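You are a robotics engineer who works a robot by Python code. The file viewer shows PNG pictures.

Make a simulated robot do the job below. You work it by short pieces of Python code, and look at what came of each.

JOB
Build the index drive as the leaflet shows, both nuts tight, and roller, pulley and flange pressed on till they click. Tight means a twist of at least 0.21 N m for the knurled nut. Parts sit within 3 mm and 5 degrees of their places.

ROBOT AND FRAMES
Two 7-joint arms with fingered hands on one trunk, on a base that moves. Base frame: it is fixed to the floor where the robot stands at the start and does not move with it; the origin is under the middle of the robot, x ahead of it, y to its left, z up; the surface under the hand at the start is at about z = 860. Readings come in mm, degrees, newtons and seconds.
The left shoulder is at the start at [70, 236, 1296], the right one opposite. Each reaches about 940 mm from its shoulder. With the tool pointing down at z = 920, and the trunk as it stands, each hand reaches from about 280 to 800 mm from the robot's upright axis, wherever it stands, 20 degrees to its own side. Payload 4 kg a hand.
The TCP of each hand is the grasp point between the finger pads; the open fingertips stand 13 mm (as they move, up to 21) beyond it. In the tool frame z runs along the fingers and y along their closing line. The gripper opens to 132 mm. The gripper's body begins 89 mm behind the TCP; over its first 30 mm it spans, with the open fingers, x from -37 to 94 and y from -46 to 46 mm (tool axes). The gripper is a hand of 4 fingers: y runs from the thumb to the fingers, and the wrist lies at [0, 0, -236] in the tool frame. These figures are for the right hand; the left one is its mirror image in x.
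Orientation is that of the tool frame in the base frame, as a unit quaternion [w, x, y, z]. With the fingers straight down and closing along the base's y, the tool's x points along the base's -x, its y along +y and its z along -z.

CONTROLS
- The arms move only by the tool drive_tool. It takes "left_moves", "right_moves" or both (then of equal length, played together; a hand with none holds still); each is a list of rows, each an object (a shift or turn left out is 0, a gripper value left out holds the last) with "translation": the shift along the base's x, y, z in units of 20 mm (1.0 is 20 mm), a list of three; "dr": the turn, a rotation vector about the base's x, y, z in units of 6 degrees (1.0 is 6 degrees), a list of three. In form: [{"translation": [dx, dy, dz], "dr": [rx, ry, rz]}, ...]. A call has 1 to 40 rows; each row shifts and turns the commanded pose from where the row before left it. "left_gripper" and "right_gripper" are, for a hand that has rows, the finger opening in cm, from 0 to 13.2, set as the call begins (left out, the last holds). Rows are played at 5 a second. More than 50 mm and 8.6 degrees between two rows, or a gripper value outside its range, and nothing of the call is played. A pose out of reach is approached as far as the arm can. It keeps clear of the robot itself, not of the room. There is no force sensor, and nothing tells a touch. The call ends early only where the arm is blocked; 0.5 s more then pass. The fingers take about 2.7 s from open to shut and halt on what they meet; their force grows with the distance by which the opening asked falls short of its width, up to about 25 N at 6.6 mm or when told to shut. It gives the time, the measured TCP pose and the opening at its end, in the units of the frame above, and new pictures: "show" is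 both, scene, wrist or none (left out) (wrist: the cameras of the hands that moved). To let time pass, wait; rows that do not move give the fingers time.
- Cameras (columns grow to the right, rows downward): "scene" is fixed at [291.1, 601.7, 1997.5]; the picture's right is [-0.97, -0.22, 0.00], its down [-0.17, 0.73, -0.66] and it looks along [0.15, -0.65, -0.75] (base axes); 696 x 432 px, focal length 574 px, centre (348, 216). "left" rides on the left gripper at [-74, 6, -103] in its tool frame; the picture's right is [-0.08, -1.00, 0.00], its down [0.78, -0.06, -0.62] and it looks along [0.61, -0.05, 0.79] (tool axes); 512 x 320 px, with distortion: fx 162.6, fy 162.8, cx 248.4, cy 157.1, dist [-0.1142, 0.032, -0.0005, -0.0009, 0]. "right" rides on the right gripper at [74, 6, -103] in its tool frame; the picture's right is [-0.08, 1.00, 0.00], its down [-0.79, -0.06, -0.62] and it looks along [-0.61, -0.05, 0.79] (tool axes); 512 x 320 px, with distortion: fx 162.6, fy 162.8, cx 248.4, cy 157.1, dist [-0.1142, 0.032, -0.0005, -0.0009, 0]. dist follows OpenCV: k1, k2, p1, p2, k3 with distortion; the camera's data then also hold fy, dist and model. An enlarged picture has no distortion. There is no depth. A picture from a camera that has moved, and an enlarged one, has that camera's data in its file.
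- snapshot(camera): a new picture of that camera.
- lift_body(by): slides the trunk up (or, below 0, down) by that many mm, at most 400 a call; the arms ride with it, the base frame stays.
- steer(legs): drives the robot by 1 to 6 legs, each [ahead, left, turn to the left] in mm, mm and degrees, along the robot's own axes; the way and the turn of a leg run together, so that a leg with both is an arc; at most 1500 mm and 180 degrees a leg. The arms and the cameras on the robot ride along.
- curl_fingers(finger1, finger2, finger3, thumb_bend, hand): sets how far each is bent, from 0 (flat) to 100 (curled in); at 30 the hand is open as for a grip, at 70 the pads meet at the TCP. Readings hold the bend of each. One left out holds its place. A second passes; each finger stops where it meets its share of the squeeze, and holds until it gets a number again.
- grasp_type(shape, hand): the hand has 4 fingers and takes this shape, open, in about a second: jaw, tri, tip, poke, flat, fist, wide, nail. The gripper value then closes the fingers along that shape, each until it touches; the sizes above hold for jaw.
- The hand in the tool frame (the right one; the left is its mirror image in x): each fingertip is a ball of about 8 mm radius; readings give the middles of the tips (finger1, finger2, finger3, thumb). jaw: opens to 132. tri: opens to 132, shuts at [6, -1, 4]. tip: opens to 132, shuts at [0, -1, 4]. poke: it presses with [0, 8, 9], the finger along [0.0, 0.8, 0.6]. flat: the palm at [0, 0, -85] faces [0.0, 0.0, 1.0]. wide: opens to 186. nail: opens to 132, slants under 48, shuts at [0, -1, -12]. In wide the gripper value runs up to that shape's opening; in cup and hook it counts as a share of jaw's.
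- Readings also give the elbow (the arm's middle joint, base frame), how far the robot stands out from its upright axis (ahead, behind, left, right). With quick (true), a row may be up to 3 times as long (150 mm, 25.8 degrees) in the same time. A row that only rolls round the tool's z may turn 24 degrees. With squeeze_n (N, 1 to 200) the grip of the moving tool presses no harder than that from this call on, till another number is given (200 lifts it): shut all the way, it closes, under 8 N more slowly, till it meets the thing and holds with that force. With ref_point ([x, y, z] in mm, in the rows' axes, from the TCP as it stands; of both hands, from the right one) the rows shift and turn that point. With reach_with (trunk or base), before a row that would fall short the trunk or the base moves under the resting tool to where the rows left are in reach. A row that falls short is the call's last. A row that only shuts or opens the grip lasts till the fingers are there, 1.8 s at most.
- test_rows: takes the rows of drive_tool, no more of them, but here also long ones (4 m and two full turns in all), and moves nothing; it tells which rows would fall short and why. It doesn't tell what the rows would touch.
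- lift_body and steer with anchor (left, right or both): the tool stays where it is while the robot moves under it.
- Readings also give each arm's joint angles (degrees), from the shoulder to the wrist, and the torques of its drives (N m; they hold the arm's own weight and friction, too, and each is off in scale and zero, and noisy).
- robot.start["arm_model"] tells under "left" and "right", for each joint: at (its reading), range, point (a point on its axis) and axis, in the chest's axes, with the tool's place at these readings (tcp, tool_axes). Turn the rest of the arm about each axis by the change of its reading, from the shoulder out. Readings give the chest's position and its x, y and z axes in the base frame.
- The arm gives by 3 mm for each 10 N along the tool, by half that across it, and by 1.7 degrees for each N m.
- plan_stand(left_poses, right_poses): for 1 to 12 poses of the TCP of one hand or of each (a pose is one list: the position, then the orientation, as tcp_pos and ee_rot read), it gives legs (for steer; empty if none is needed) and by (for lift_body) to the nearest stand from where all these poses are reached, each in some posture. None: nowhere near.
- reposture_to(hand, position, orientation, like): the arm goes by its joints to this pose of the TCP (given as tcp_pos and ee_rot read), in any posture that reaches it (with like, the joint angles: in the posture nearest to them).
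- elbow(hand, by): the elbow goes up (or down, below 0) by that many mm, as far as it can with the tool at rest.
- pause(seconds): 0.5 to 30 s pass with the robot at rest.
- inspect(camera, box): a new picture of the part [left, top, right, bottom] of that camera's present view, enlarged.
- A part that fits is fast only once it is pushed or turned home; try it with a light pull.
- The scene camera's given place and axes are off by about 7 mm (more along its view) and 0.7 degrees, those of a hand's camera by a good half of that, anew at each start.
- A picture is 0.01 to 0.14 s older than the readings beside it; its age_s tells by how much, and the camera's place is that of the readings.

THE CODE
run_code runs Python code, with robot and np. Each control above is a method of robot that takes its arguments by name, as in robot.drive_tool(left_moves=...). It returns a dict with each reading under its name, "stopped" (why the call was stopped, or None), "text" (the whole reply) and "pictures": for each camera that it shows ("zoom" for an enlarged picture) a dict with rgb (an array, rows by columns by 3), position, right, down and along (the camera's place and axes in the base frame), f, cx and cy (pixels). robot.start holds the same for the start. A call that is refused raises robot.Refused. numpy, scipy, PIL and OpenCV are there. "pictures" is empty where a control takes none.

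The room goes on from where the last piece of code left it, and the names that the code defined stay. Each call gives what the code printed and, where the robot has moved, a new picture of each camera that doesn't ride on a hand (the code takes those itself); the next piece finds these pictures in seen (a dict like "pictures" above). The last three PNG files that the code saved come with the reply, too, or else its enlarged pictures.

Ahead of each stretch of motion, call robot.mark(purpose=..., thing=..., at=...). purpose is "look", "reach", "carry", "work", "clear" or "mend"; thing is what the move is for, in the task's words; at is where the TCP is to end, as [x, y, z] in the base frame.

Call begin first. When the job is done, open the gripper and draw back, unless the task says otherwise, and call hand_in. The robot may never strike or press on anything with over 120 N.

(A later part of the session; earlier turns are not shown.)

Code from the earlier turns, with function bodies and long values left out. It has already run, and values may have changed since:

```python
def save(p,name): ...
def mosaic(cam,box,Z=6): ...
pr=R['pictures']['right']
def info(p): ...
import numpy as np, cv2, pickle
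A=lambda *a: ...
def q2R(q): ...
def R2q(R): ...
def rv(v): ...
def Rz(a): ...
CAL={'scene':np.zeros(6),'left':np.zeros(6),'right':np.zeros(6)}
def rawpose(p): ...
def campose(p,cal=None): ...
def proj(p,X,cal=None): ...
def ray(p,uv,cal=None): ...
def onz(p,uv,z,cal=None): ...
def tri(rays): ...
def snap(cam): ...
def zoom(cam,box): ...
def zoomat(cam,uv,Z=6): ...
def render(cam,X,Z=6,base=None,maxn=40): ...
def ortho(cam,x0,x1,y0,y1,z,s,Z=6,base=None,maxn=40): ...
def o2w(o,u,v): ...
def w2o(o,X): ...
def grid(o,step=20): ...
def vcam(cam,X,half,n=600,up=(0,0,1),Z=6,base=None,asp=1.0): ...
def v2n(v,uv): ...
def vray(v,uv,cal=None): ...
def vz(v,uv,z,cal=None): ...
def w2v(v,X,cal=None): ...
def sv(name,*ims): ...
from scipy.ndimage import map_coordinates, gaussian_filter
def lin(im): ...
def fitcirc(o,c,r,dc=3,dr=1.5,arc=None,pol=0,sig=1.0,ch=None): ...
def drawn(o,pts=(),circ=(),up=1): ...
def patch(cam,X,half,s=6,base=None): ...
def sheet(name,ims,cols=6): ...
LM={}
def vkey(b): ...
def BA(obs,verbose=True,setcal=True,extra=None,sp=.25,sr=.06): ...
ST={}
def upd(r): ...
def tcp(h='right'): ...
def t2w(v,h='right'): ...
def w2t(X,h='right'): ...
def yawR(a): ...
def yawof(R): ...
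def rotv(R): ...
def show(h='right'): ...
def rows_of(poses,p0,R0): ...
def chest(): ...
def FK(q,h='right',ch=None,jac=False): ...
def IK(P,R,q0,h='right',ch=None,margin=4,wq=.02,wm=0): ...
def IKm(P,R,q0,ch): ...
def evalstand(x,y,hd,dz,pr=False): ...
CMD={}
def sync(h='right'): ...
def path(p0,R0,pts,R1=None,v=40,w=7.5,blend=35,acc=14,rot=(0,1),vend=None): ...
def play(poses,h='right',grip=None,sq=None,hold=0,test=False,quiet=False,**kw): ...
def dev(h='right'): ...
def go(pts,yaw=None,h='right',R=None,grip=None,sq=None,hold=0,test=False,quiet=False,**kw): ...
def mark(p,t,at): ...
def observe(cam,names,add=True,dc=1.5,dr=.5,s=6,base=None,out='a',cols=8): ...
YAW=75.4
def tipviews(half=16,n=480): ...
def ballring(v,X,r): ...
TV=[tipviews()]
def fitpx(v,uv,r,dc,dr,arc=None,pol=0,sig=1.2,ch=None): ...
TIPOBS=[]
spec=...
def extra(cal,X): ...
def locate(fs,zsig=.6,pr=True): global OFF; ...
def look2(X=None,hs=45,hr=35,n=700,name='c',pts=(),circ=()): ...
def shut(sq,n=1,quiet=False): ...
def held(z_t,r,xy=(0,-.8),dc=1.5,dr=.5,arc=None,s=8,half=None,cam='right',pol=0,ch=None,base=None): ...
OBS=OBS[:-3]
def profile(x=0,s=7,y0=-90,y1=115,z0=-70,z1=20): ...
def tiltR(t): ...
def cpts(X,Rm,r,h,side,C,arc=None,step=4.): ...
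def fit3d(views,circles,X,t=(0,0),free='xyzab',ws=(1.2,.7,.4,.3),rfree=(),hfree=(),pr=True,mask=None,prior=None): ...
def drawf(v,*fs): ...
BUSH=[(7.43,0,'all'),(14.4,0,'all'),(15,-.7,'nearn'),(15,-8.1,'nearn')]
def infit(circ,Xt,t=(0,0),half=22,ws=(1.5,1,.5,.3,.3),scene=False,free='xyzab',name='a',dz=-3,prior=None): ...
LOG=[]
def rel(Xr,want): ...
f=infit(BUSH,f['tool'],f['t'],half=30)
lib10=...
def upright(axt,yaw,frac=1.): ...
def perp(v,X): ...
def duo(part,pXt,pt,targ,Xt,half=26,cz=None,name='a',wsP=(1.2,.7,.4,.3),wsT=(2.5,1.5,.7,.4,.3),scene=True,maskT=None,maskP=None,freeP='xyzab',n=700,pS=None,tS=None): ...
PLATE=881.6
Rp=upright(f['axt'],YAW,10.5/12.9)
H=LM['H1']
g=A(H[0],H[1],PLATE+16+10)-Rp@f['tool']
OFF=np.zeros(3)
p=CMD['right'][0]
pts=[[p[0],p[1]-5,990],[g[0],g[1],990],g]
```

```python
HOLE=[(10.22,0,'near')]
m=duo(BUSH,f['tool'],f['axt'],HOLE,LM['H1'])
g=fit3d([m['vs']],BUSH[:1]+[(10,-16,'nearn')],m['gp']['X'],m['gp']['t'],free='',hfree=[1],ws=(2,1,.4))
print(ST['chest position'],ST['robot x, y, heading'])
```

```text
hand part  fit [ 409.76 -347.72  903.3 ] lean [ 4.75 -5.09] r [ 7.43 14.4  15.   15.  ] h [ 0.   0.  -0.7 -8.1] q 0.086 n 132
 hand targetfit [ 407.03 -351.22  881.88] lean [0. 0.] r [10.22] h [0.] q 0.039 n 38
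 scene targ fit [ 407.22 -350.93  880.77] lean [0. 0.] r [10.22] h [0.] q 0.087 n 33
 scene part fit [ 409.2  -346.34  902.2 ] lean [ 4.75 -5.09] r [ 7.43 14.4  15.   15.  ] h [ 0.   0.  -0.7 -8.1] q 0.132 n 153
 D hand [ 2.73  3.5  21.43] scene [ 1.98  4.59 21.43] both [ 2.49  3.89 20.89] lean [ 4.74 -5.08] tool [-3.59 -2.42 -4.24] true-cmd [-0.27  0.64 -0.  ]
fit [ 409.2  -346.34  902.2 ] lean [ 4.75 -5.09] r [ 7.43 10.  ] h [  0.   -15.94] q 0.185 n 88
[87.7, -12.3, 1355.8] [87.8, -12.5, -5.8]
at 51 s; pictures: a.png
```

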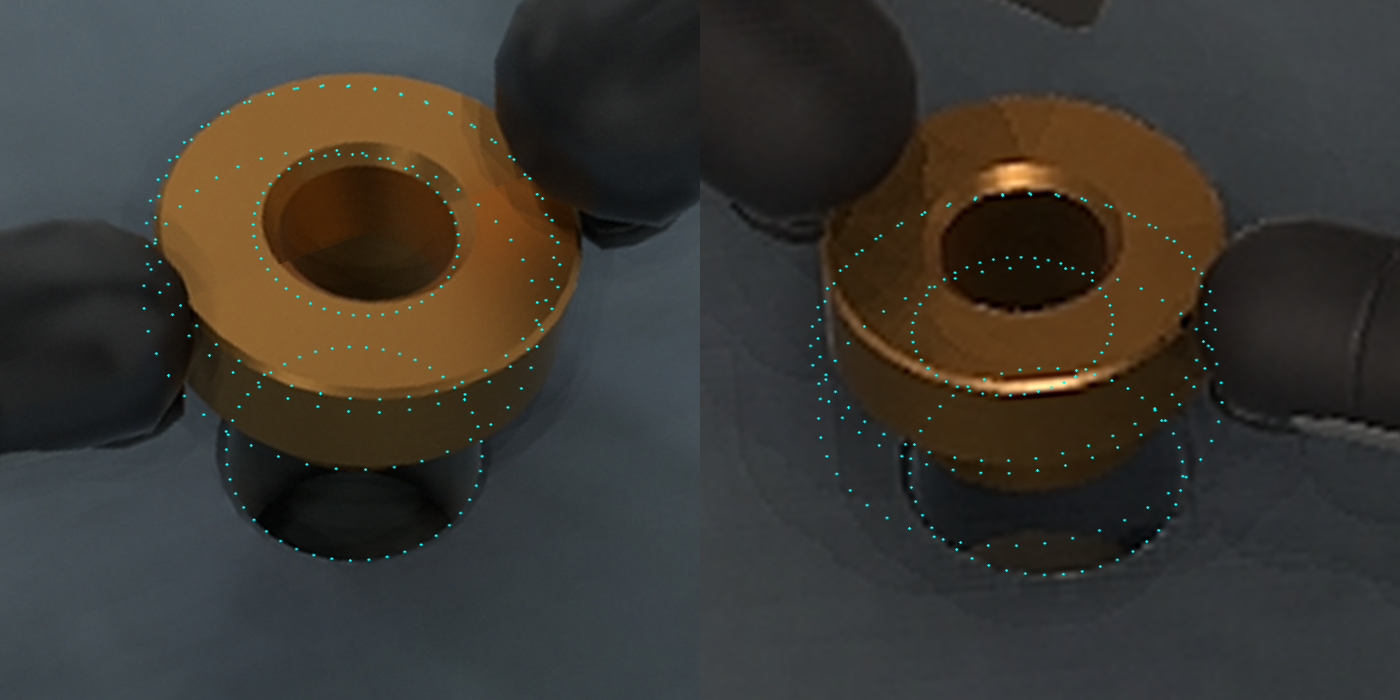

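```python
lib11=r'''
_fit3d=fit3d
def coarse(v,circles,X,t,rng,mask=None):
    im=gaussian_filter(lin(v['rgb']),(2,2,0)); gy,gx=np.gradient(im,axis=(0,1)); C=campose(v['base'])[0]; k=v['k'] if 'k' in v else 1/v['s']
    Rm=tiltR(t); UV=[];N=[]
    for c in circles:
        a=cpts(X,Rm,c[0],c[1],c[2],C,step=6.); P=lambda a:X+np.stack([c[0]*np.cos(a),c[0]*np.sin(a),0*a+c[1]],-1)@Rm.T
        uv=w2v(v,P(a)); tg=w2v(v,P(a+.01))-uv; n=np.stack([tg[:,1],-tg[:,0]],-1); ok=np.ones(len(a),bool) if mask is None else mask(0,P(a),uv)
        UV.append(uv[ok]); N.append((n/np.linalg.norm(n,axis=1,keepdims=True))[ok])
    UV=np.vstack(UV); N=np.vstack(N); g=np.arange(-rng/k,rng/k+.1,2.); du,dv=[a.ravel() for a in np.meshgrid(g,g)]
    u=np.clip(UV[:,0]+du[:,None],0,im.shape[1]-1).astype(int); w=np.clip(UV[:,1]+dv[:,None],0,im.shape[0]-1).astype(int)
    sc=np.sqrt(np.minimum(np.linalg.norm(gx[w,u]*N[:,0:1]+gy[w,u]*N[:,1:2],axis=-1),.06)).mean(1); i=sc.argmax()
    return vz(v,w2v(v,X)+[du[i],dv[i]],X[2])
def fit3d(views,circles,X,t=(0,0),rng=3,**k):
    X=A(X)
    if rng and 'x' in k.get('free','x'): X=coarse(views[0],circles,X,t,rng,k.get('mask'))
    return _fit3d(views,circles,X,t,**k)
'''
open('lib11.py','w').write(lib11); exec(lib11)
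lib=open('lib1.py').read()
src=lib[lib.index('def render'):lib.index('PIXOFF=0.5')]
src=src.replace("        out[m]=im[m]; todo&=~m\n","""        inside=(uv[...,0]>=1)&(uv[...,0]<=W-2)&(uv[...,1]>=1)&(uv[...,1]<=H-2)&ok&~todo&(out.max(-1)>0)
        if inside.sum()>200: im=np.clip(im*(out[inside].mean(0)+.1)/(im[inside].mean(0)+.1),0,255).astype(np.uint8)
        out[m]=im[m]; todo&=~m
""")
open('lib11.py','a').write(src); exec(src)
_C=dict(CAL)
m=duo(BUSH,f['tool'],f['axt'],HOLE,LM['H1'],wsP=(.8,.5,.4,.3),wsT=(.7,.4,.3))
```

```text
hand part  fit [ 409.11 -350.09  907.31] lean [ 2.64 -1.24] r [ 7.43 14.4  15.   15.  ] h [ 0.   0.  -0.7 -8.1] q 0.045 n 213
 hand targetfit [ 407.03 -351.22  881.88] lean [0. 0.] r [10.22] h [0.] q 0.033 n 37
 scene targ fit [ 407.18 -350.96  880.77] lean [0. 0.] r [10.22] h [0.] q 0.085 n 35
 scene part fit [ 409.03 -351.57  906.21] lean [ 2.64 -1.24] r [ 7.43 14.4  15.   15.  ] h [ 0.   0.  -0.7 -8.1] q 0.074 n 205
 D hand [ 2.08  1.13 25.44] scene [ 1.84 -0.62 25.44] both [ 1.63  0.39 26.52] lean [ 2.64 -1.24] tool [-1.13 -3.12 -8.18] true-cmd [-0.26  0.64 -0.  ]
at 51 s; pictures: a.png
```

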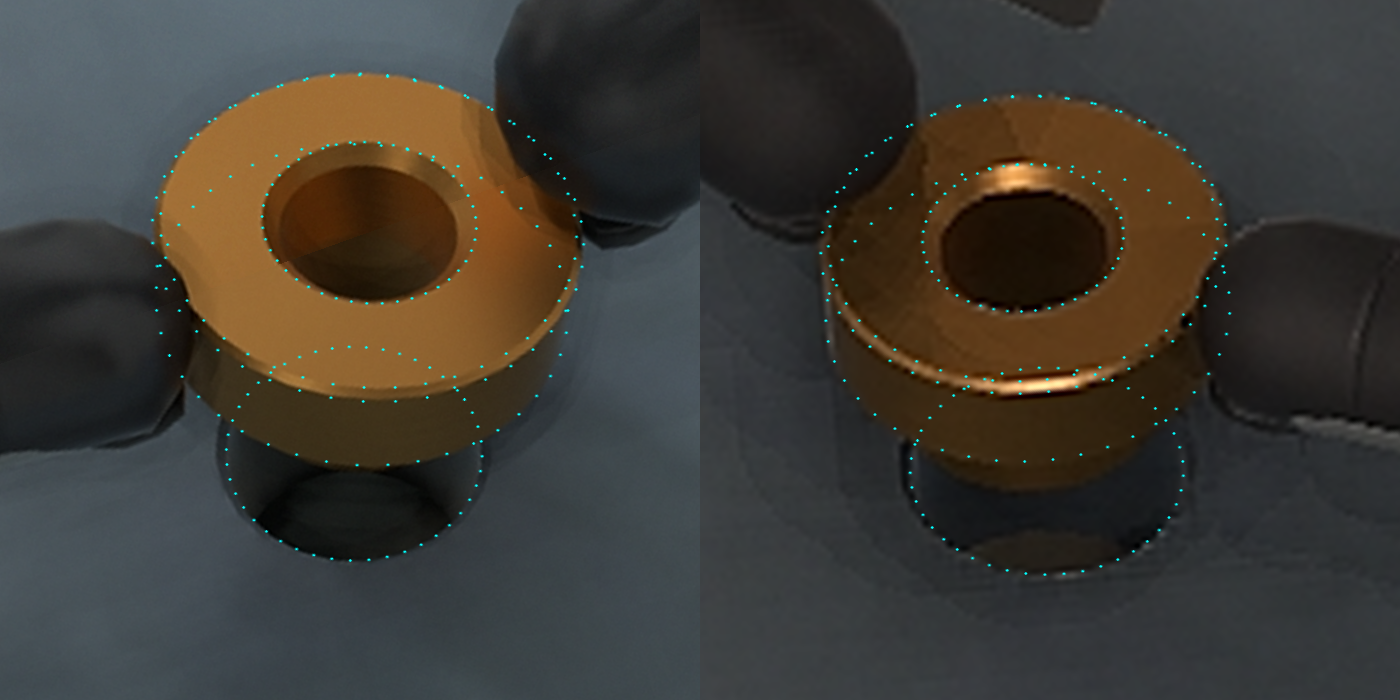

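```python
def bottom(m,L): return m['D']-L*m['ax']
d=bottom(m,14); p=CMD['right'][0]; mark('carry','bushing',p+[-d[0],-d[1],-15])
go(p+[-d[0],-d[1],-7.5],v=4,acc=4)
m=duo(BUSH,m['tool'],m['axt'],[(10.22,0,'nearn')],LM['H1'],wsP=(.8,.5,.4,.3),wsT=(.7,.4,.3)); print(bottom(m,14))
```

```text
t 51.8 right [ 407.1 -352.3  889.9] yaw 75.41 z-axis [10.06 -2.75] grip 113.0 fingers stop None
   tips [[22.5, 103.5, -13.7], [0.0, 18.9, -11.6], [-23.2, 100.1, -10.2], [0.1, -23.0, -12.1]] bend [1.0, 69.0, 3.0, 51.0]
   q [86.2, 66.7, -123.1, 131.2, -56.9, -34.2, -25.0] tau [9.95, -0.47, 5.93, 3.79, 0.11, -0.38, -0.01] elbow [255.5, -575.3, 1328.1]
   dev [ 0.49 -0.38 -0.19 -0.07  0.15 -0.01]
 hand part  fit [ 406.81 -351.08  900.19] lean [ 2.48 -1.28] r [ 7.43 14.4  15.   15.  ] h [ 0.   0.  -0.7 -8.1] q 0.045 n 213
 hand targetfit [ 405.93 -350.22  880.58] lean [0. 0.] r [10.22] h [0.] q 0.021 n 25
 scene targ fit [ 407.06 -350.87  880.77] lean [0. 0.] r [10.22] h [0.] q 0.065 n 26
 scene part fit [ 408.05 -352.01  900.39] lean [ 2.48 -1.28] r [ 7.43 14.4  15.   15.  ] h [ 0.   0.  -0.7 -8.1] q 0.084 n 206
 D hand [ 0.88 -0.87 19.62] scene [ 0.99 -1.13 19.62] both [ 0.9  -0.97 19.76] lean [ 2.48 -1.28] tool [ -1.08  -1.29 -10.23] true-cmd [ 1.62 -1.18  0.  ]
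[ 0.29 -0.66  5.77]
at 52 s; pictures: scene, a.png
```

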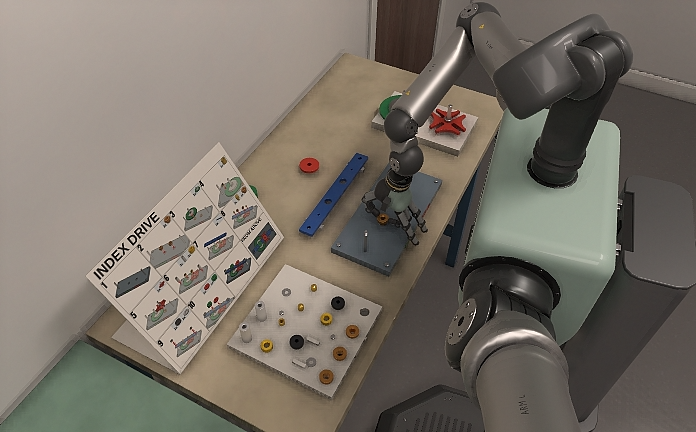

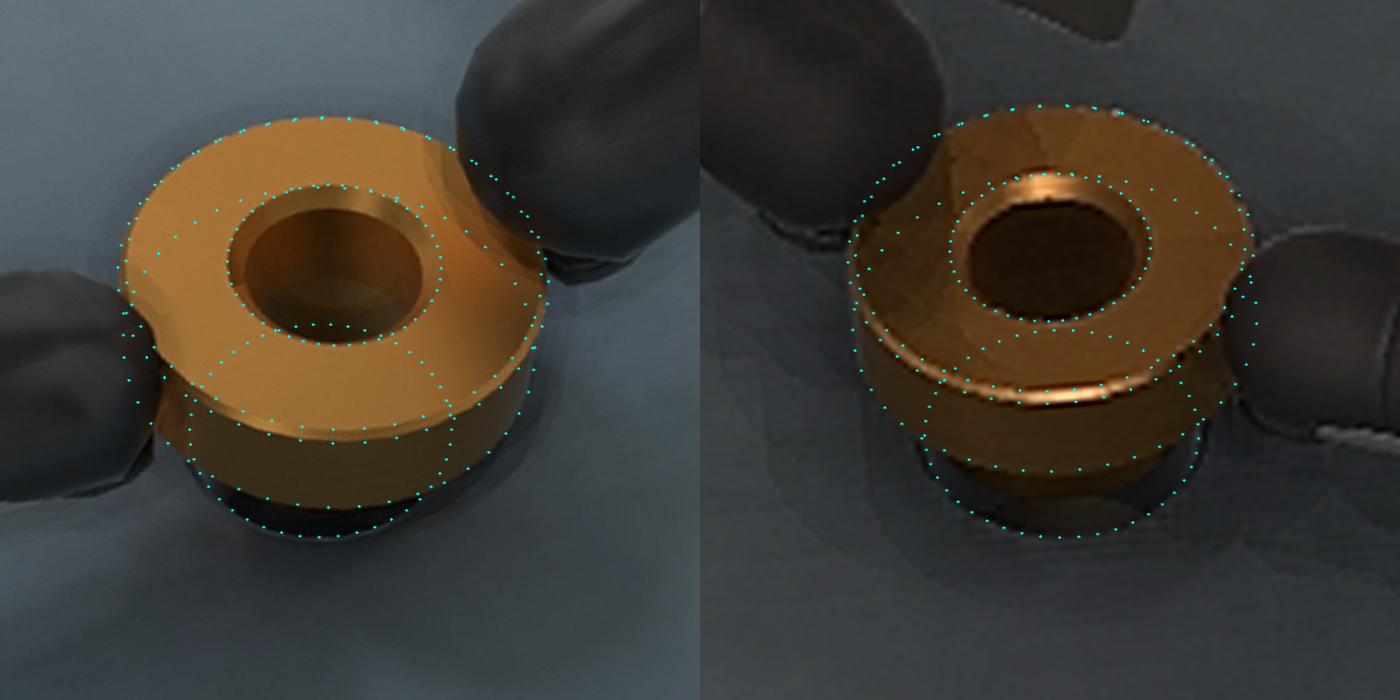

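```python
r=robot.snapshot(camera='right'); print([k for k in r.keys()][:12], r.get('right_tcp_pos'), ST['right_tcp_pos'])
def snap(cam):
    r=robot.snapshot(camera=cam); p=r['pictures'][cam]; p['cam']=cam
    if cam=='right':
        if 'right_tcp_pos' in r: ST.update({k:v for k,v in r.items() if k not in('pictures','text','stopped')})
        else:
            C,Rc=rawpose(p); R=tcp()[1]; ST['right_tcp_pos']=(C-R@CAMT).tolist()
    return p
b0=robot.start['pictures']; CAMT=(A(pr['position'])-A(robot.start['right_tcp_pos']))@q2R(robot.start['right_ee_rot']); print(CAMT)
snap('right'); print(tcp()[0])
p=CMD['right'][0]
go([p+[-.25,.55,-2.5],p+[-.25,.55,-8.5]],v=3,acc=3)
f=infit(BUSH,[-1,-1.3,-10.2],(2.5,-1.3),half=30,scene=True,ws=(.8,.5,.3)); print(tcp()[0])
```

```text
['stopped', 'text', 'taken', 'pictures'] None [407.1, -352.3, 889.9]
[  73.9    5.  -104.4]
[ 404.63 -352.15  889.49]
t 52.9 right [ 408.  -351.6  881.8] yaw 75.41 z-axis [10.06 -2.75] grip 113.1 fingers stop None
   tips [[22.5, 103.5, -13.7], [-0.6, 17.4, -12.4], [-23.2, 100.1, -10.2], [0.1, -23.0, -12.1]] bend [1.0, 70.0, 3.0, 51.0]
   q [84.8, 66.1, -123.4, 130.1, -55.3, -34.9, -26.0] tau [9.32, 0.17, 6.32, 3.55, 0.1, -0.24, -0.05] elbow [261.2, -576.4, 1325.0]
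   dev [ 1.64 -0.23  0.21 -0.07  0.15 -0.01]
fit [ 407.67 -352.24  891.88] lean [ 6.21 -2.  ] r [ 7.43 14.4  15.   15.  ] h [ 0.   0.  -0.7 -8.1] q 0.046 n 207
   in tool [ -0.69  -4.03 -11.24] lean in tool [  0.5  -16.75]
[ 405.63 -352.45  880.09]
at 53 s; pictures: scene, a.png
```

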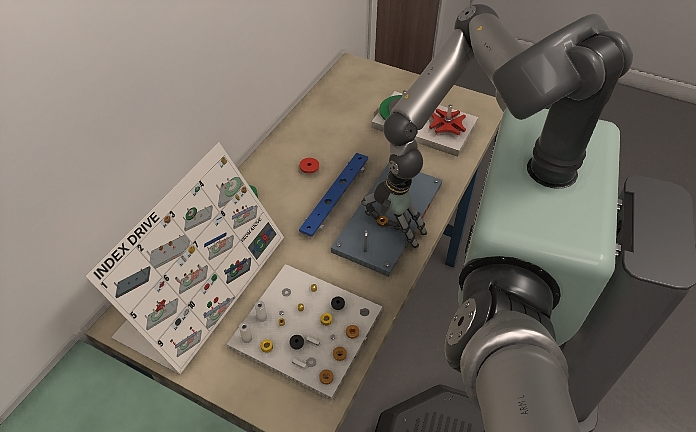

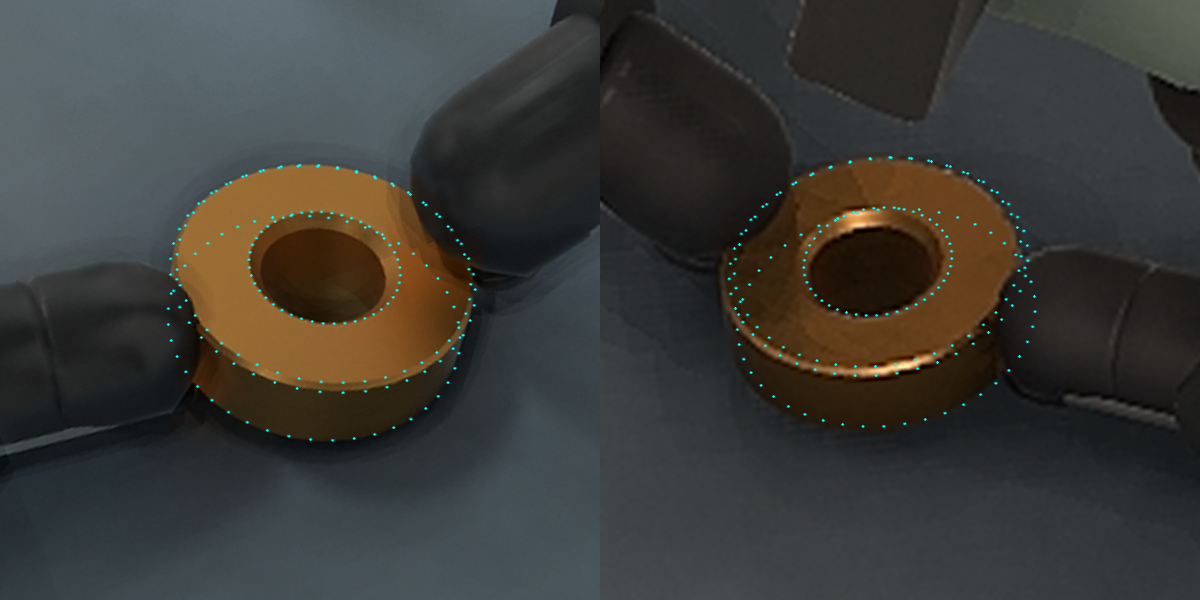

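```python
CAMT=A(74,6,-103); RCT=q2R(robot.start['right_ee_rot']).T@rawpose(pr)[1]
def toolof(b):
    C,Rc=rawpose(b); R=Rc@RCT.T; return C-R@CAMT,R
def snap(cam):
    p=robot.snapshot(camera=cam)['pictures'][cam]; p['cam']=cam
    if cam=='right':
        P,R=toolof(p); ST['right_tcp_pos']=P.tolist(); ST['right_ee_rot']=R2q(R)
    return p
play([CMD['right']],grip=38,hold=1)
f=infit(BUSH,[-1,-2,-9],(2,-1),half=30,scene=True,ws=(1,.8,.5,.3)); print(tcp()[0])
g=fit3d([f['v'][1]],BUSH,f['X'],f['t'],free='xyab',ws=(.8,.5,.3))
```

```text
t 54.8 right [ 407.8 -351.4  883.1] yaw 75.41 z-axis [10.06 -2.75] grip 37.8 nail stop None
   tips [[22.5, 103.5, -13.7], [-0.2, 26.7, -11.4], [-22.9, 102.5, -12.4], [-0.1, -29.6, -12.1]] bend [0.0, 63.0, 2.0, 45.0]
   q [84.9, 66.2, -123.3, 130.1, -55.4, -34.8, -26.0] tau [9.75, -0.03, 5.98, 3.32, 0.01, -0.06, 0.04] elbow [261.2, -576.4, 1325.0]
   dev [ 1.44 -0.03  1.51 -0.07  0.15 -0.01]
fit [ 407.64 -350.57  889.68] lean [-0.28  0.14] r [ 7.43 14.4  15.   15.  ] h [ 0.   0.  -0.7 -8.1] q 0.040 n 221
   in tool [-1.06 -1.58 -7.27] lean in tool [  0.09 -10.22]
[ 407.16 -351.55  882.25]
fit [ 407.71 -351.95  889.68] lean [0.16 0.1 ] r [ 7.43 14.4  15.   15.  ] h [ 0.   0.  -0.7 -8.1] q 0.067 n 216
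at 55 s; pictures: scene, a.png
```

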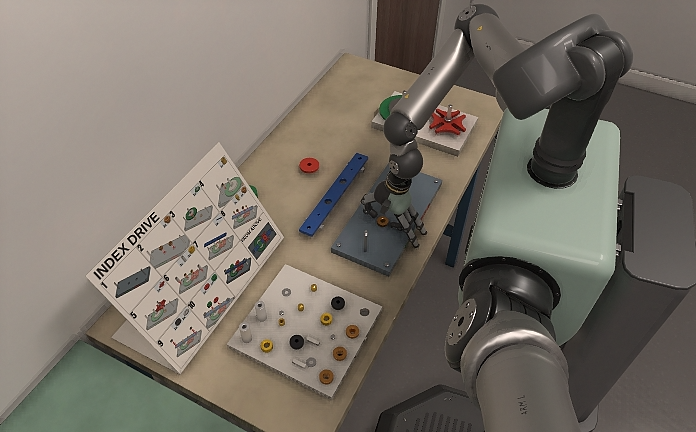

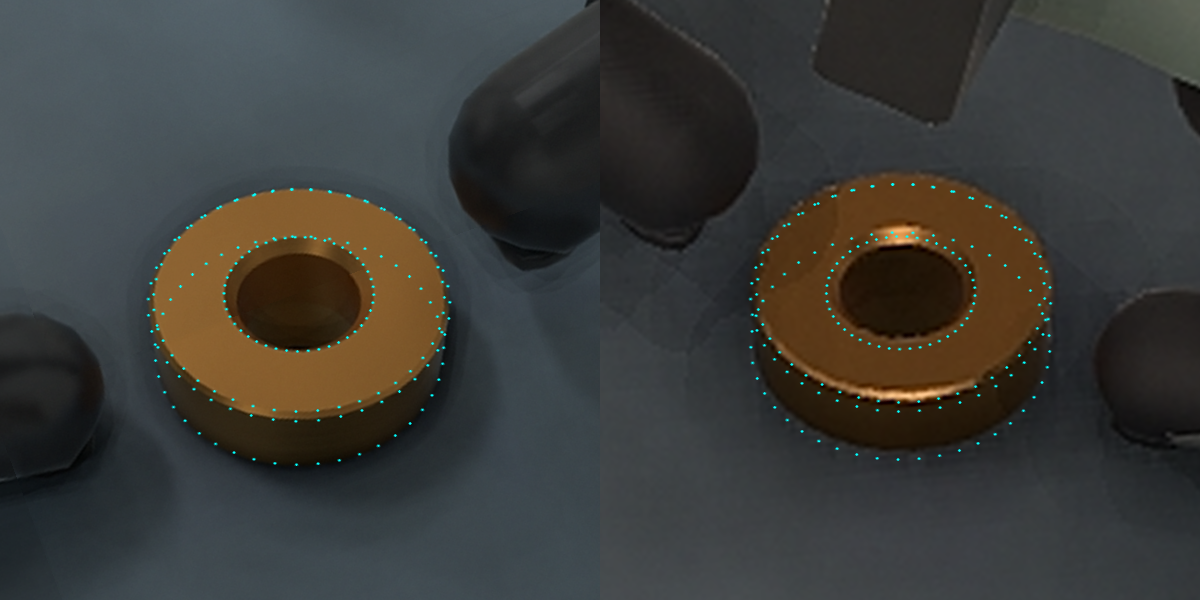

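```python
for t,(v,_,_,_) in zip(TIPOBS[:4],spec):
    P,R=toolof(v['base']); t['X']=P+R@v['tip']
TIPOBS=TIPOBS[:6]
for v,uv,r_,arc in [(TV[2][0],(228,222),112,(10,110)),(TV[2][1],(228,232),92,(240,350))]:
    f_=fitpx(v,uv,r_,8,5,arc,pol=1); print(f_['uv'],f_['r']*v['k'],f_['q']); P,R=toolof(v['base']); TIPOBS.append(dict(n=f_['n'],base=v['base'],X=P+R@v['tip']))
keep={k:LM[k].copy() for k in LM}; cal0={k:v.copy() for k,v in CAL.items()}
BA(OBS,verbose=1,sp=.8,sr=.1,extra=extra,setcal=False)
print(cal0)
print(np.reshape(extra([CAL[c] for c in ('scene','left','right')],{}),(-1,3)))
for t in TIPOBS:
    if t['base']['cam']=='right':
        C,R=campose(t['base']); d=R@t['n']; e=(t['X']-C)-d*((t['X']-C)@d); print('tool',(t['X']-toolof(t['base'])[0])@toolof(t['base'])[1],'reading minus seen',e@toolof(t['base'])[1])
```

```text
[229.58 226.75] 9.390861596619393 0.5245449916395302
[229.93 231.57] 7.393817121843001 0.4569519656406058
scene [-2.21  1.26 -2.28 -0.28  0.49  0.05] +- [2.2  2.18 2.32 0.09 0.09 0.09]
left [-0.89  0.18 -2.34  0.14 -0.06 -0.07] +- [2.16 2.19 2.47 0.2  0.19 0.19]
right [ 4.63  0.85 -2.58  0.18 -0.08  0.19] +- [0.38 0.36 0.62 0.09 0.11 0.09]
B1 [446.32  90.05 884.96] +- [0.65 0.75 0.82] r 14.59 e [0.03 0.03 0.11 0.05]
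B2 [431.06  32.11 885.07] +- [0.58 0.67 0.82] r 14.63 e [0.1  0.2  0.1  0.05]
B3 [415.73 -25.72 884.97] +- [0.52 0.6  0.82] r 14.64 e [0.04 0.12 0.07 0.06]
B4 [400.45 -83.66 884.96] +- [0.47 0.54 0.82] r 14.67 e [0.05 0.14 0.06 0.14 0.03]
C1 [588.61  49.77 887.72] +- [0.73 0.79 0.82] r 12.86 e [0.01 0.01 0.02]
C2 [479.35 -42.79 887.72] +- [0.54 0.61 0.82] r 12.86 e [0.06 0.06 0.07]
H1 [ 407.04 -351.39  879.94] +- [0.53 0.51 0.84] r 10.23 e [0.06 0.06 0.06 0.07 0.05]
H2 [ 385.42 -433.48  879.95] +- [0.61 0.56 0.85] r 10.25 e [0.03 0.01 0.   0.03 0.03]
N1 [527.37  28.23 891.43] +- [0.65 0.72 0.83] r 4.18 e [0.02 0.03]
N2 [462.9  -87.52 891.34] +- [0.5  0.56 0.8 ] r 4.21 e [0.07 0.19 0.16 0.06 0.03]
T1 [ 433.12 -252.35  956.53] +- [0.45 0.5  0.76] r 3.0 e [0.07 0.06 0.02 0.03 0.07]
T2 [ 359.14 -532.49  956.53] +- [0.68 0.61 0.76] r 2.99 e [0.04 0.04 0.03]
W1 [486.24  63.06 878.01] +- [0.65 0.73 0.83] r 10.85 e [0.03 0.1  0.23 0.06]
W2 [587.97 -95.03 878.  ] +- [0.63 0.68 0.83] r 4.25 e [0.05 0.09 0.08]
b1 [446.32  89.78 885.03] +- [0.66 0.84 1.06] r 7.37 e [0. 0.]
b2 [431.04  31.92 885.24] +- [0.59 0.76 1.01] r 7.37 e [0.02 0.02]
b3 [415.67 -25.84 885.48] +- [0.52 0.69 1.  ] r 7.4 e [0.03 0.02]
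b4 [401.31 -83.01 885.85] +- [0.47 0.66 1.07] r 7.4 e [0.01 0.  ]
bH1 [ 561.4  -392.33  882.03] +- [0.68 0.63 0.89] r 10.25 e [0.06 0.07 0.05]
bH2 [ 539.77 -474.27  882.24] +- [0.74 0.66 0.91] r 10.3 e [0.09 0.09 0.02 0.06 0.09]
bO1 [ 574.81 -341.57  882.04] +- [0.65 0.62 0.87] r 3.2 e [0.1  0.05 0.05]
bO2 [ 526.31 -525.01  882.19] +- [0.79 0.7  0.94] r 3.35 e [0.08 0.03 0.03 0.12 0.16]
bT2 [ 513.65 -573.41  882.19] +- [0.84 0.76 1.  ] r 4.58 e [0.04 0.07 0.06]
{'scene': array([-2.41,  1.36, -2.42, -0.26,  0.5 ,  0.02]), 'left': array([-1.11,  0.34, -2.62,  0.13, -0.04, -0.08]), 'right': array([ 5.05,  1.66, -2.82,  0.22, -0.07,  0.18])}
[[-0.54  0.06 -0.48]
 [-1.01  0.3   0.63]
 [-1.16 -0.11 -0.69]
 [-0.93  0.01  0.  ]
 [ 0.98 -0.56  0.49]
 [ 0.36 -0.09  0.08]
 [-1.5  -0.43 -1.23]
 [-1.54 -0.17 -0.18]]
tool [ -0.6 -76.4   4. ] reading minus seen [ 0.44 -0.2   0.15]
tool [ 0.2 74.2  5.2] reading minus seen [0.74 0.24 0.36]
tool [ -0.3 -32.3   5.1] reading minus seen [ 0.75 -0.48  0.32]
tool [-0.1 29.3  5.7] reading minus seen [ 0.52 -0.13  0.37]
tool [  0.3 -32.6 -11.6] reading minus seen [ 0.98 -0.91  0.36]
tool [  0.2  26.8 -10.4] reading minus seen [ 0.77 -0.38  0.67]
at 55 s; pictures: none, as the robot has not moved
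```

```python
OBS=[o for o in OBS if o['name'] not in('b4',)]
BA(OBS,verbose=0,sp=.8,sr=.1,extra=extra)
for k in '123': LM['b'+k]=A(LM['b'+k][0],LM['B'+k][1]-.3,885.0)
LM['bT1']=keep['bT1']+[-.7,4.5,2.5]
TRAY=876.0; PLATE=880.9; HOLE=[(10.22,0,'near')]
print(CAL['right'],LM['H2'])
B=LM['b2']; Rw=yawR(YAW); g=A(B[0],B[1],TRAY+22)-Rw@A(0,-.7,0)
p=CMD['right'][0]; mark('clear','bushing',[p[0],p[1],985])
pts=[[p[0],p[1],985],[g[0],g[1]-30,985],g+[0,0,30],g]
ps=path(*CMD['right'],pts,Rw,blend=45,v=40,acc=11,rot=(.1,.7))
mark('reach','bushing',g+[0,0,-25]); play(ps,grip=38)
def findpart(circ,X,half=24,rng=3,free='xy',name='a',dz=-3,ws=(.8,.5,.3,.3),cam='right',**k):
    b=snap(cam); v=vcam(cam,A(X)+[0,0,dz],half,600,base=b); f=fit3d([v],circ,X,free=free,rng=rng,ws=ws,**k); f['tool']=w2t(f['X']); f['v']=v
    print('   in tool',f['tool'],'tcp',tcp()[0],'cmd',CMD['right'][0]); sv(name,drawf(v,f)); return f
f=findpart(BUSH,B,free='xyz')
```

```text
[ 4.64  0.85 -2.58  0.18 -0.08  0.19] [ 385.42 -433.48  879.95]
t 58.6 right [430.4  32.6 897.3] yaw 75.62 z-axis [-0.18 -0.14] grip 37.8 nail stop None
   tips [[23.4, 103.4, -12.0], [0.5, 26.8, -9.5], [-22.7, 103.0, -13.4], [-0.1, -29.6, -12.1]] bend [0.0, 62.0, 1.0, 45.0]
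   q [88.8, -7.0, -116.1, 102.5, -64.8, -6.5, 26.8] tau [15.6, -0.64, 7.91, 1.21, 0.07, -0.1, -0.01] elbow [475.3, -220.8, 1337.5]
   dev [ 0.03  0.62 -0.7  -0.14  0.18  0.22]
fit [430.08  32.84 885.97] lean [0. 0.] r [ 7.43 14.4  15.   15.  ] h [ 0.   0.  -0.7 -8.1] q 0.032 n 214
   in tool [-1.54  1.49 13.03] tcp [431.2   30.99 899.  ] cmd [430.37  31.98 898.  ]
at 59 s; pictures: scene, a.png
```

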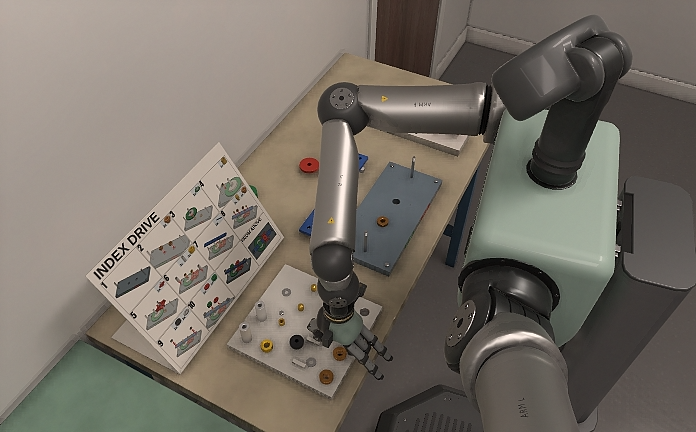

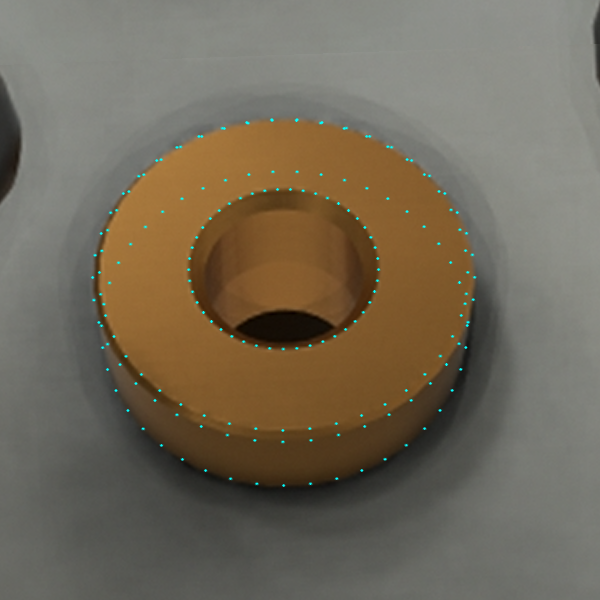

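```python
def shift(tool,want): 
    R=tcp()[1]; d=R@A(tool[0]-want[0],tool[1]-want[1],0); d[2]=0; return d
p=CMD['right'][0]+shift(f['tool'],(0,-.7))
go([[p[0],p[1],886],[p[0],p[1],871.8]],v=8,acc=6,blend=4)
f=findpart(BUSH,t2w([0,-.7,-13]),free='xyz',half=32)
```

```text
t 60.0 right [429.6  33.3 875. ] yaw 75.46 z-axis [ 0.3 -0.2] grip 37.6 nail stop None
   tips [[23.4, 103.4, -12.0], [0.5, 26.8, -9.5], [-22.7, 103.0, -13.4], [-0.3, -29.9, -13.0]] bend [0.0, 62.0, 1.0, 44.0]
   q [86.2, -8.3, -118.3, 99.9, -63.4, -8.8, 25.8] tau [13.69, -2.43, 6.71, 0.93, 0.39, -0.08, -0.06] elbow [474.8, -213.4, 1319.5]
   dev [ 0.97 -0.72  3.2  -0.2  -0.3   0.06]
fit [429.45  32.94 885.32] lean [0. 0.] r [ 7.43 14.4  15.   15.  ] h [ 0.   0.  -0.7 -8.1] q 0.042 n 217
   in tool [  0.46  -1.11 -10.19] tcp [428.55  33.62 875.12] cmd [428.63  34.02 871.8 ]
at 60 s; pictures: scene, a.png
```

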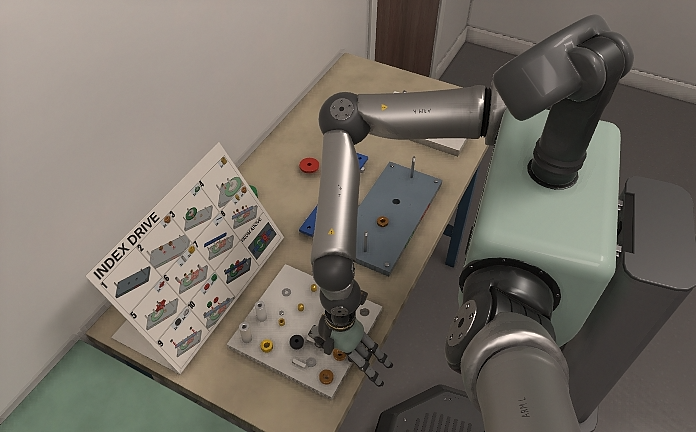

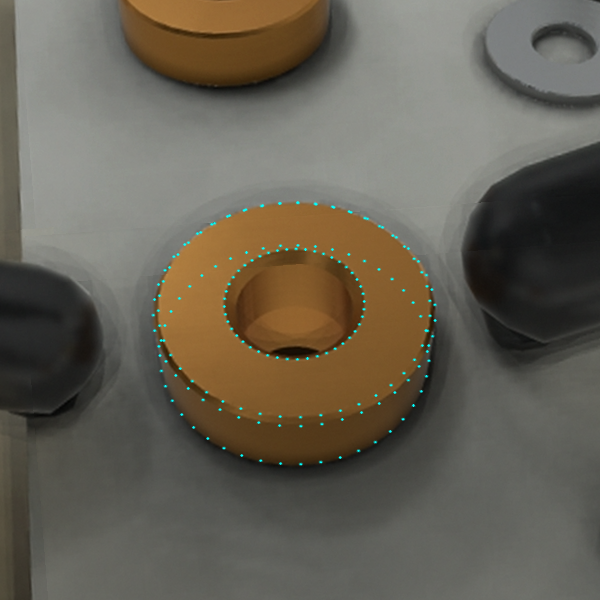

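```python
p=CMD['right'][0].copy()
go(p+[0,0,3],grip=31.5,v=3,hold=1)
go(p+[0,0,0.3],v=3)
f=findpart(BUSH,t2w([0,-.7,-12]),free='xyz',half=32)
```

```text
t 60.9 right [430.   34.3 875.7] yaw 75.62 z-axis [-0.09 -0.07] grip 27.2 nail stop None
   tips [[23.3, 93.8, -5.5], [-0.7, 18.4, -13.2], [-23.3, 93.8, -4.8], [-0.4, -22.8, -13.0]] bend [10.0, 70.0, 10.0, 50.0]
   q [86.3, -8.1, -118.0, 99.9, -63.3, -8.3, 25.4] tau [14.26, -1.26, 7.33, 1.51, -0.1, 0.31, -0.08] elbow [477.8, -212.2, 1318.3]
   dev [ 1.37  0.28  0.9  -0.07  0.09  0.22]
t 61.6 right [429.2  34.4 871.3] yaw 75.62 z-axis [-0.09 -0.07] grip 29.0 nail stop None
   tips [[23.3, 93.8, -5.5], [0.3, 22.6, -12.3], [-22.6, 95.0, -6.0], [-1.0, -24.1, -13.3]] bend [10.0, 67.0, 9.0, 50.0]
   q [85.9, -8.1, -118.3, 99.6, -63.2, -8.4, 25.2] tau [13.57, -2.63, 7.66, 0.85, 0.13, 0.06, -0.09] elbow [469.3, -211.1, 1316.6]
   dev [ 0.57  0.38 -0.8  -0.07  0.09  0.22]
fit [429.7   33.73 885.8 ] lean [0. 0.] r [ 7.43 14.4  15.   15.  ] h [ 0.   0.  -0.7 -8.1] q 0.042 n 220
   in tool [  1.33  -0.67 -12.34] tcp [429.34  35.17 873.46] cmd [428.63  34.02 872.1 ]
at 62 s; pictures: scene, a.png
```

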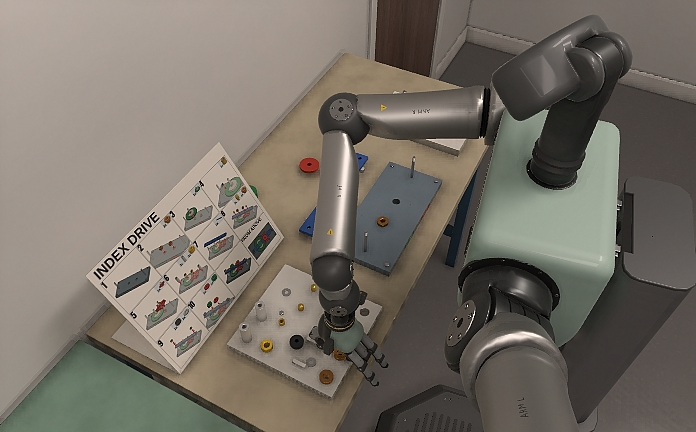

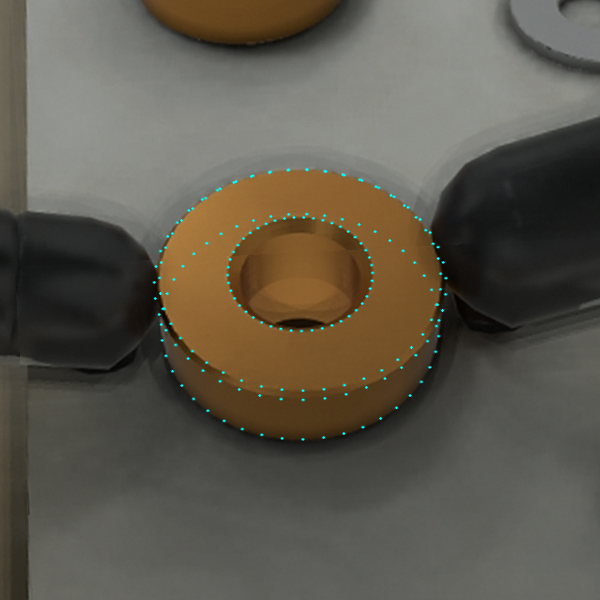

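```python
shut(2.5,2)
f=infit(BUSH,f['tool'],half=30,name='b',ws=(.8,.5,.3,.3))
mark('carry','bushing',LM['H2']+[0,0,0])
go(CMD['right'][0]+[0,0,20],v=6,acc=4)
f=infit(BUSH,f['tool'],half=30,ws=(1.5,1,.5,.3,.3))
```

```text
t 62.5 right [429.6  34.5 871.4] yaw 75.62 z-axis [-0.09 -0.07] grip 28.1 nail stop None
   tips [[22.7, 95.2, -6.5], [-0.1, 21.5, -11.1], [-22.6, 93.4, -4.6], [-0.2, -24.0, -12.9]] bend [8.0, 67.0, 11.0, 50.0]
   q [85.9, -8.1, -118.3, 99.6, -63.2, -8.4, 25.2] tau [13.87, -1.97, 7.38, 1.11, 0.19, 0.14, -0.06] elbow [469.3, -211.1, 1316.6]
   dev [ 0.97  0.48 -0.7  -0.07  0.09  0.22]
fit [429.65  33.6  885.99] lean [-0.04  0.19] r [ 7.43 14.4  15.   15.  ] h [ 0.   0.  -0.7 -8.1] q 0.024 n 219
   in tool [  1.66  -0.37 -12.41] lean in tool [-0.1   0.29]
t 64.0 right [429.4  34.6 891.5] yaw 75.62 z-axis [-0.25 -0.05] grip 14.6 nail stop None
   tips [[23.4, 99.7, -9.8], [-0.5, 12.7, -11.0], [-23.7, 102.3, -11.6], [-0.1, -16.9, -12.2]] bend [3.0, 72.0, 2.0, 56.0]
   q [87.9, -7.4, -116.2, 101.8, -64.8, -7.2, 26.6] tau [14.48, -1.4, 7.65, 1.06, 0.01, -0.05, -0.09] elbow [474.5, -215.5, 1328.9]
   dev [ 0.77  0.58 -0.6  -0.05  0.25  0.22]
fit [430.82  31.47 903.37] lean [-0.3  -1.28] r [ 7.43 14.4  15.   15.  ] h [ 0.   0.  -0.7 -8.1] q 0.119 n 128
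   in tool [  1.66  -1.81 -10.71] lean in tool [1.47 0.25]
at 64 s; pictures: scene, b.png, a.png
```

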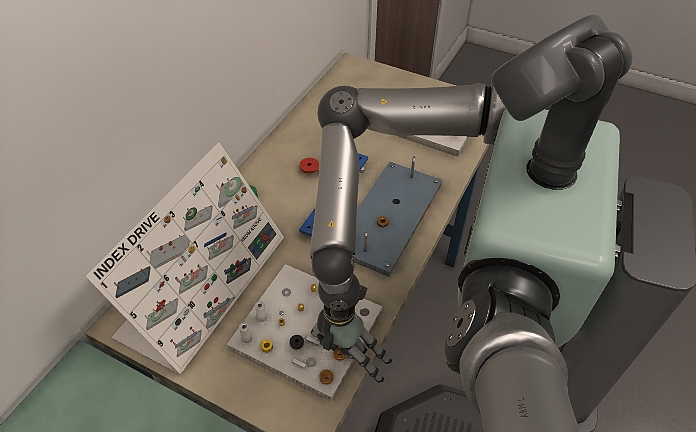

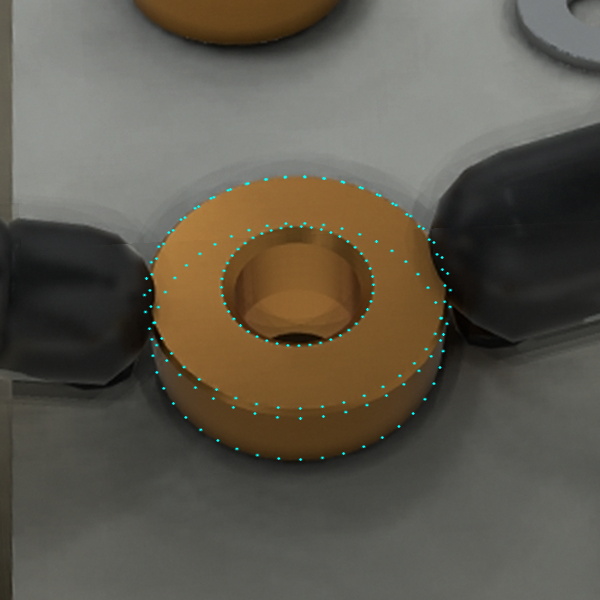

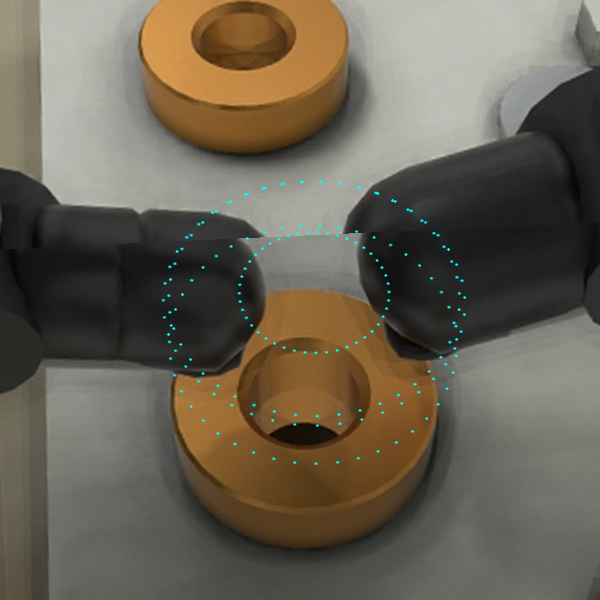

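```python
p=CMD['right'][0].copy(); mark('mend','bushing',[p[0],p[1],872])
snap('right'); f=findpart(BUSH,LM['b2'],free='xy',half=26)
Rw=yawR(98); d=f['X']-tcp()[0]-Rw@A(0,-.7,0); d[2]=0; p=p+d
go([p[0],p[1],890],yaw=98,grip=38,sq=200,hold=1)
go([p[0],p[1],871.6],v=7,acc=5)
f=findpart(BUSH,t2w([0,-.7,-13]),free='xyz',half=32)
```

```text
fit [429.85  31.92 885.  ] lean [0. 0.] r [ 7.43 14.4  15.   15.  ] h [ 0.   0.  -0.7 -8.1] q 0.030 n 210
   in tool [ 1.5  -0.88  7.56] tcp [429.42  33.61 892.56] cmd [428.63  34.02 892.1 ]
t 66.1 right [429.7  33.2 890. ] yaw 97.87 z-axis [ 0.01 -0.16] grip 36.0 nail stop None
   tips [[23.2, 98.6, -9.2], [-0.2, 27.5, -10.8], [-23.7, 102.3, -11.6], [-0.2, -28.5, -12.7]] bend [3.0, 63.0, 2.0, 44.0]
   q [90.0, -8.6, -118.9, 102.2, -61.8, -5.9, 5.6] tau [14.69, -1.25, 8.22, 0.65, -0.08, 0.0, -0.02] elbow [477.7, -212.6, 1340.6]
   dev [ 1.33  0.96  0.   -0.16 -0.01 -0.13]
t 67.0 right [428.7  32.9 872.4] yaw 97.70 z-axis [-0.23 -0.26] grip 36.5 nail stop None
   tips [[23.2, 98.6, -9.2], [-0.2, 27.5, -10.8], [-23.7, 102.3, -11.6], [-0.2, -28.5, -12.7]] bend [3.0, 63.0, 2.0, 44.0]
   q [88.1, -9.1, -120.5, 100.3, -60.7, -7.0, 4.3] tau [13.34, -2.02, 7.15, 0.78, 0.35, -0.16, -0.05] elbow [473.1, -208.6, 1329.2]
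   dev [ 0.33  0.66  0.8  -0.26  0.23 -0.3 ]
fit [430.19  33.05 883.99] lean [0. 0.] r [ 7.43 14.4  15.   15.  ] h [ 0.   0.  -0.7 -8.1] q 0.024 n 227
   in tool [  0.18  -0.91 -11.73] tcp [429.23  33.05 872.27] cmd [428.37  32.24 871.6 ]
at 67 s; pictures: scene, a.png
```

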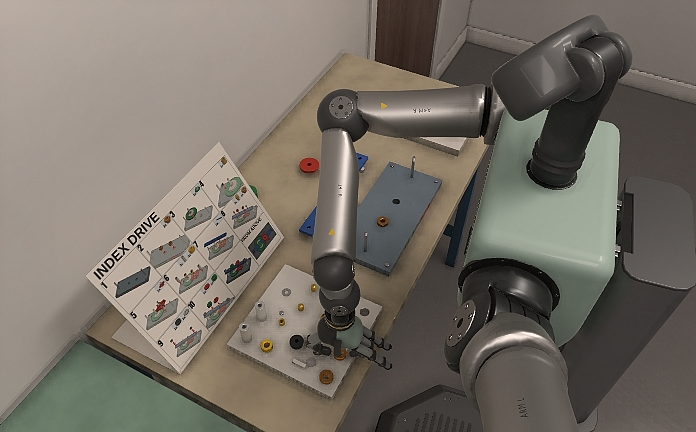

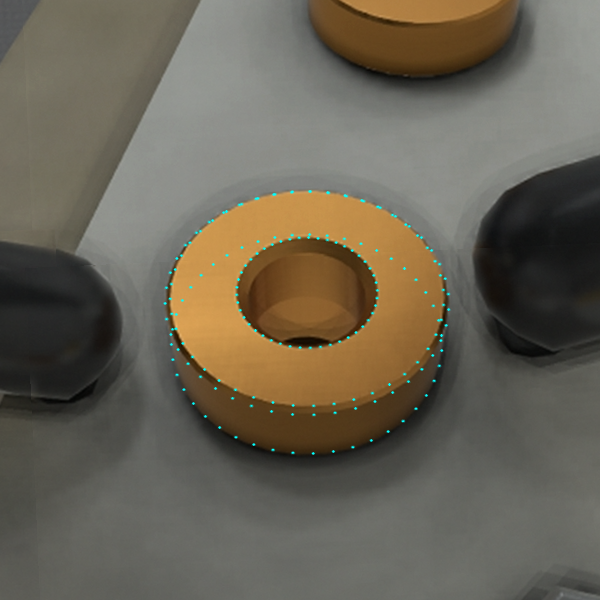

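```python
shut(8,5)
f=infit(BUSH,f['tool'],half=30,name='b',ws=(.8,.5,.3,.3))
mark('carry','bushing',LM['H2']+[0,0,0])
go(CMD['right'][0]+[0,0,5],v=1.7,acc=1.5)
f=infit(BUSH,f['tool'],half=30,ws=(1.5,1,.5,.3,.3))
```

```text
t 68.5 right [428.7  33.3 872.6] yaw 97.70 z-axis [ 0.09 -0.08] grip 26.0 nail stop None
   tips [[22.7, 87.8, -0.8], [0.0, 19.2, -10.7], [-22.5, 92.4, -4.0], [-0.2, -24.0, -13.2]] bend [15.0, 69.0, 12.0, 50.0]
   q [88.0, -9.2, -120.5, 100.3, -60.6, -7.2, 4.3] tau [14.5, -1.46, 7.46, 1.47, -0.28, 0.27, -0.01] elbow [473.1, -208.6, 1329.2]
   dev [ 0.33  1.06  1.   -0.08 -0.09 -0.3 ]
fit [431.11  33.21 884.11] lean [-0.06 -0.1 ] r [ 7.43 14.4  15.   15.  ] h [ 0.   0.  -0.7 -8.1] q 0.039 n 218
   in tool [  0.47  -1.5  -12.3 ] lean in tool [0.31 0.14]
t 69.7 right [428.7  33.1 876.3] yaw 97.87 z-axis [-0.15 -0.17] grip 24.9 nail stop None
   tips [[23.2, 83.8, 2.9], [0.0, 19.2, -10.7], [-22.8, 78.6, 4.2], [0.3, -23.3, -13.4]] bend [18.0, 69.0, 25.0, 50.0]
   q [88.6, -9.2, -120.4, 100.7, -60.6, -6.7, 4.7] tau [15.88, -1.48, 8.17, 0.96, -0.09, 0.05, 0.02] elbow [471.9, -208.1, 1334.6]
   dev [ 0.33  0.86 -0.3  -0.17  0.15 -0.13]
fit [429.34  32.67 888.59] lean [ 0.86 -0.02] r [ 7.43 14.4  15.   15.  ] h [ 0.   0.  -0.7 -8.1] q 0.039 n 220
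   in tool [  0.69  -1.4  -12.17] lean in tool [ 0.32 -0.59]
at 70 s; pictures: scene, b.png, a.png
```

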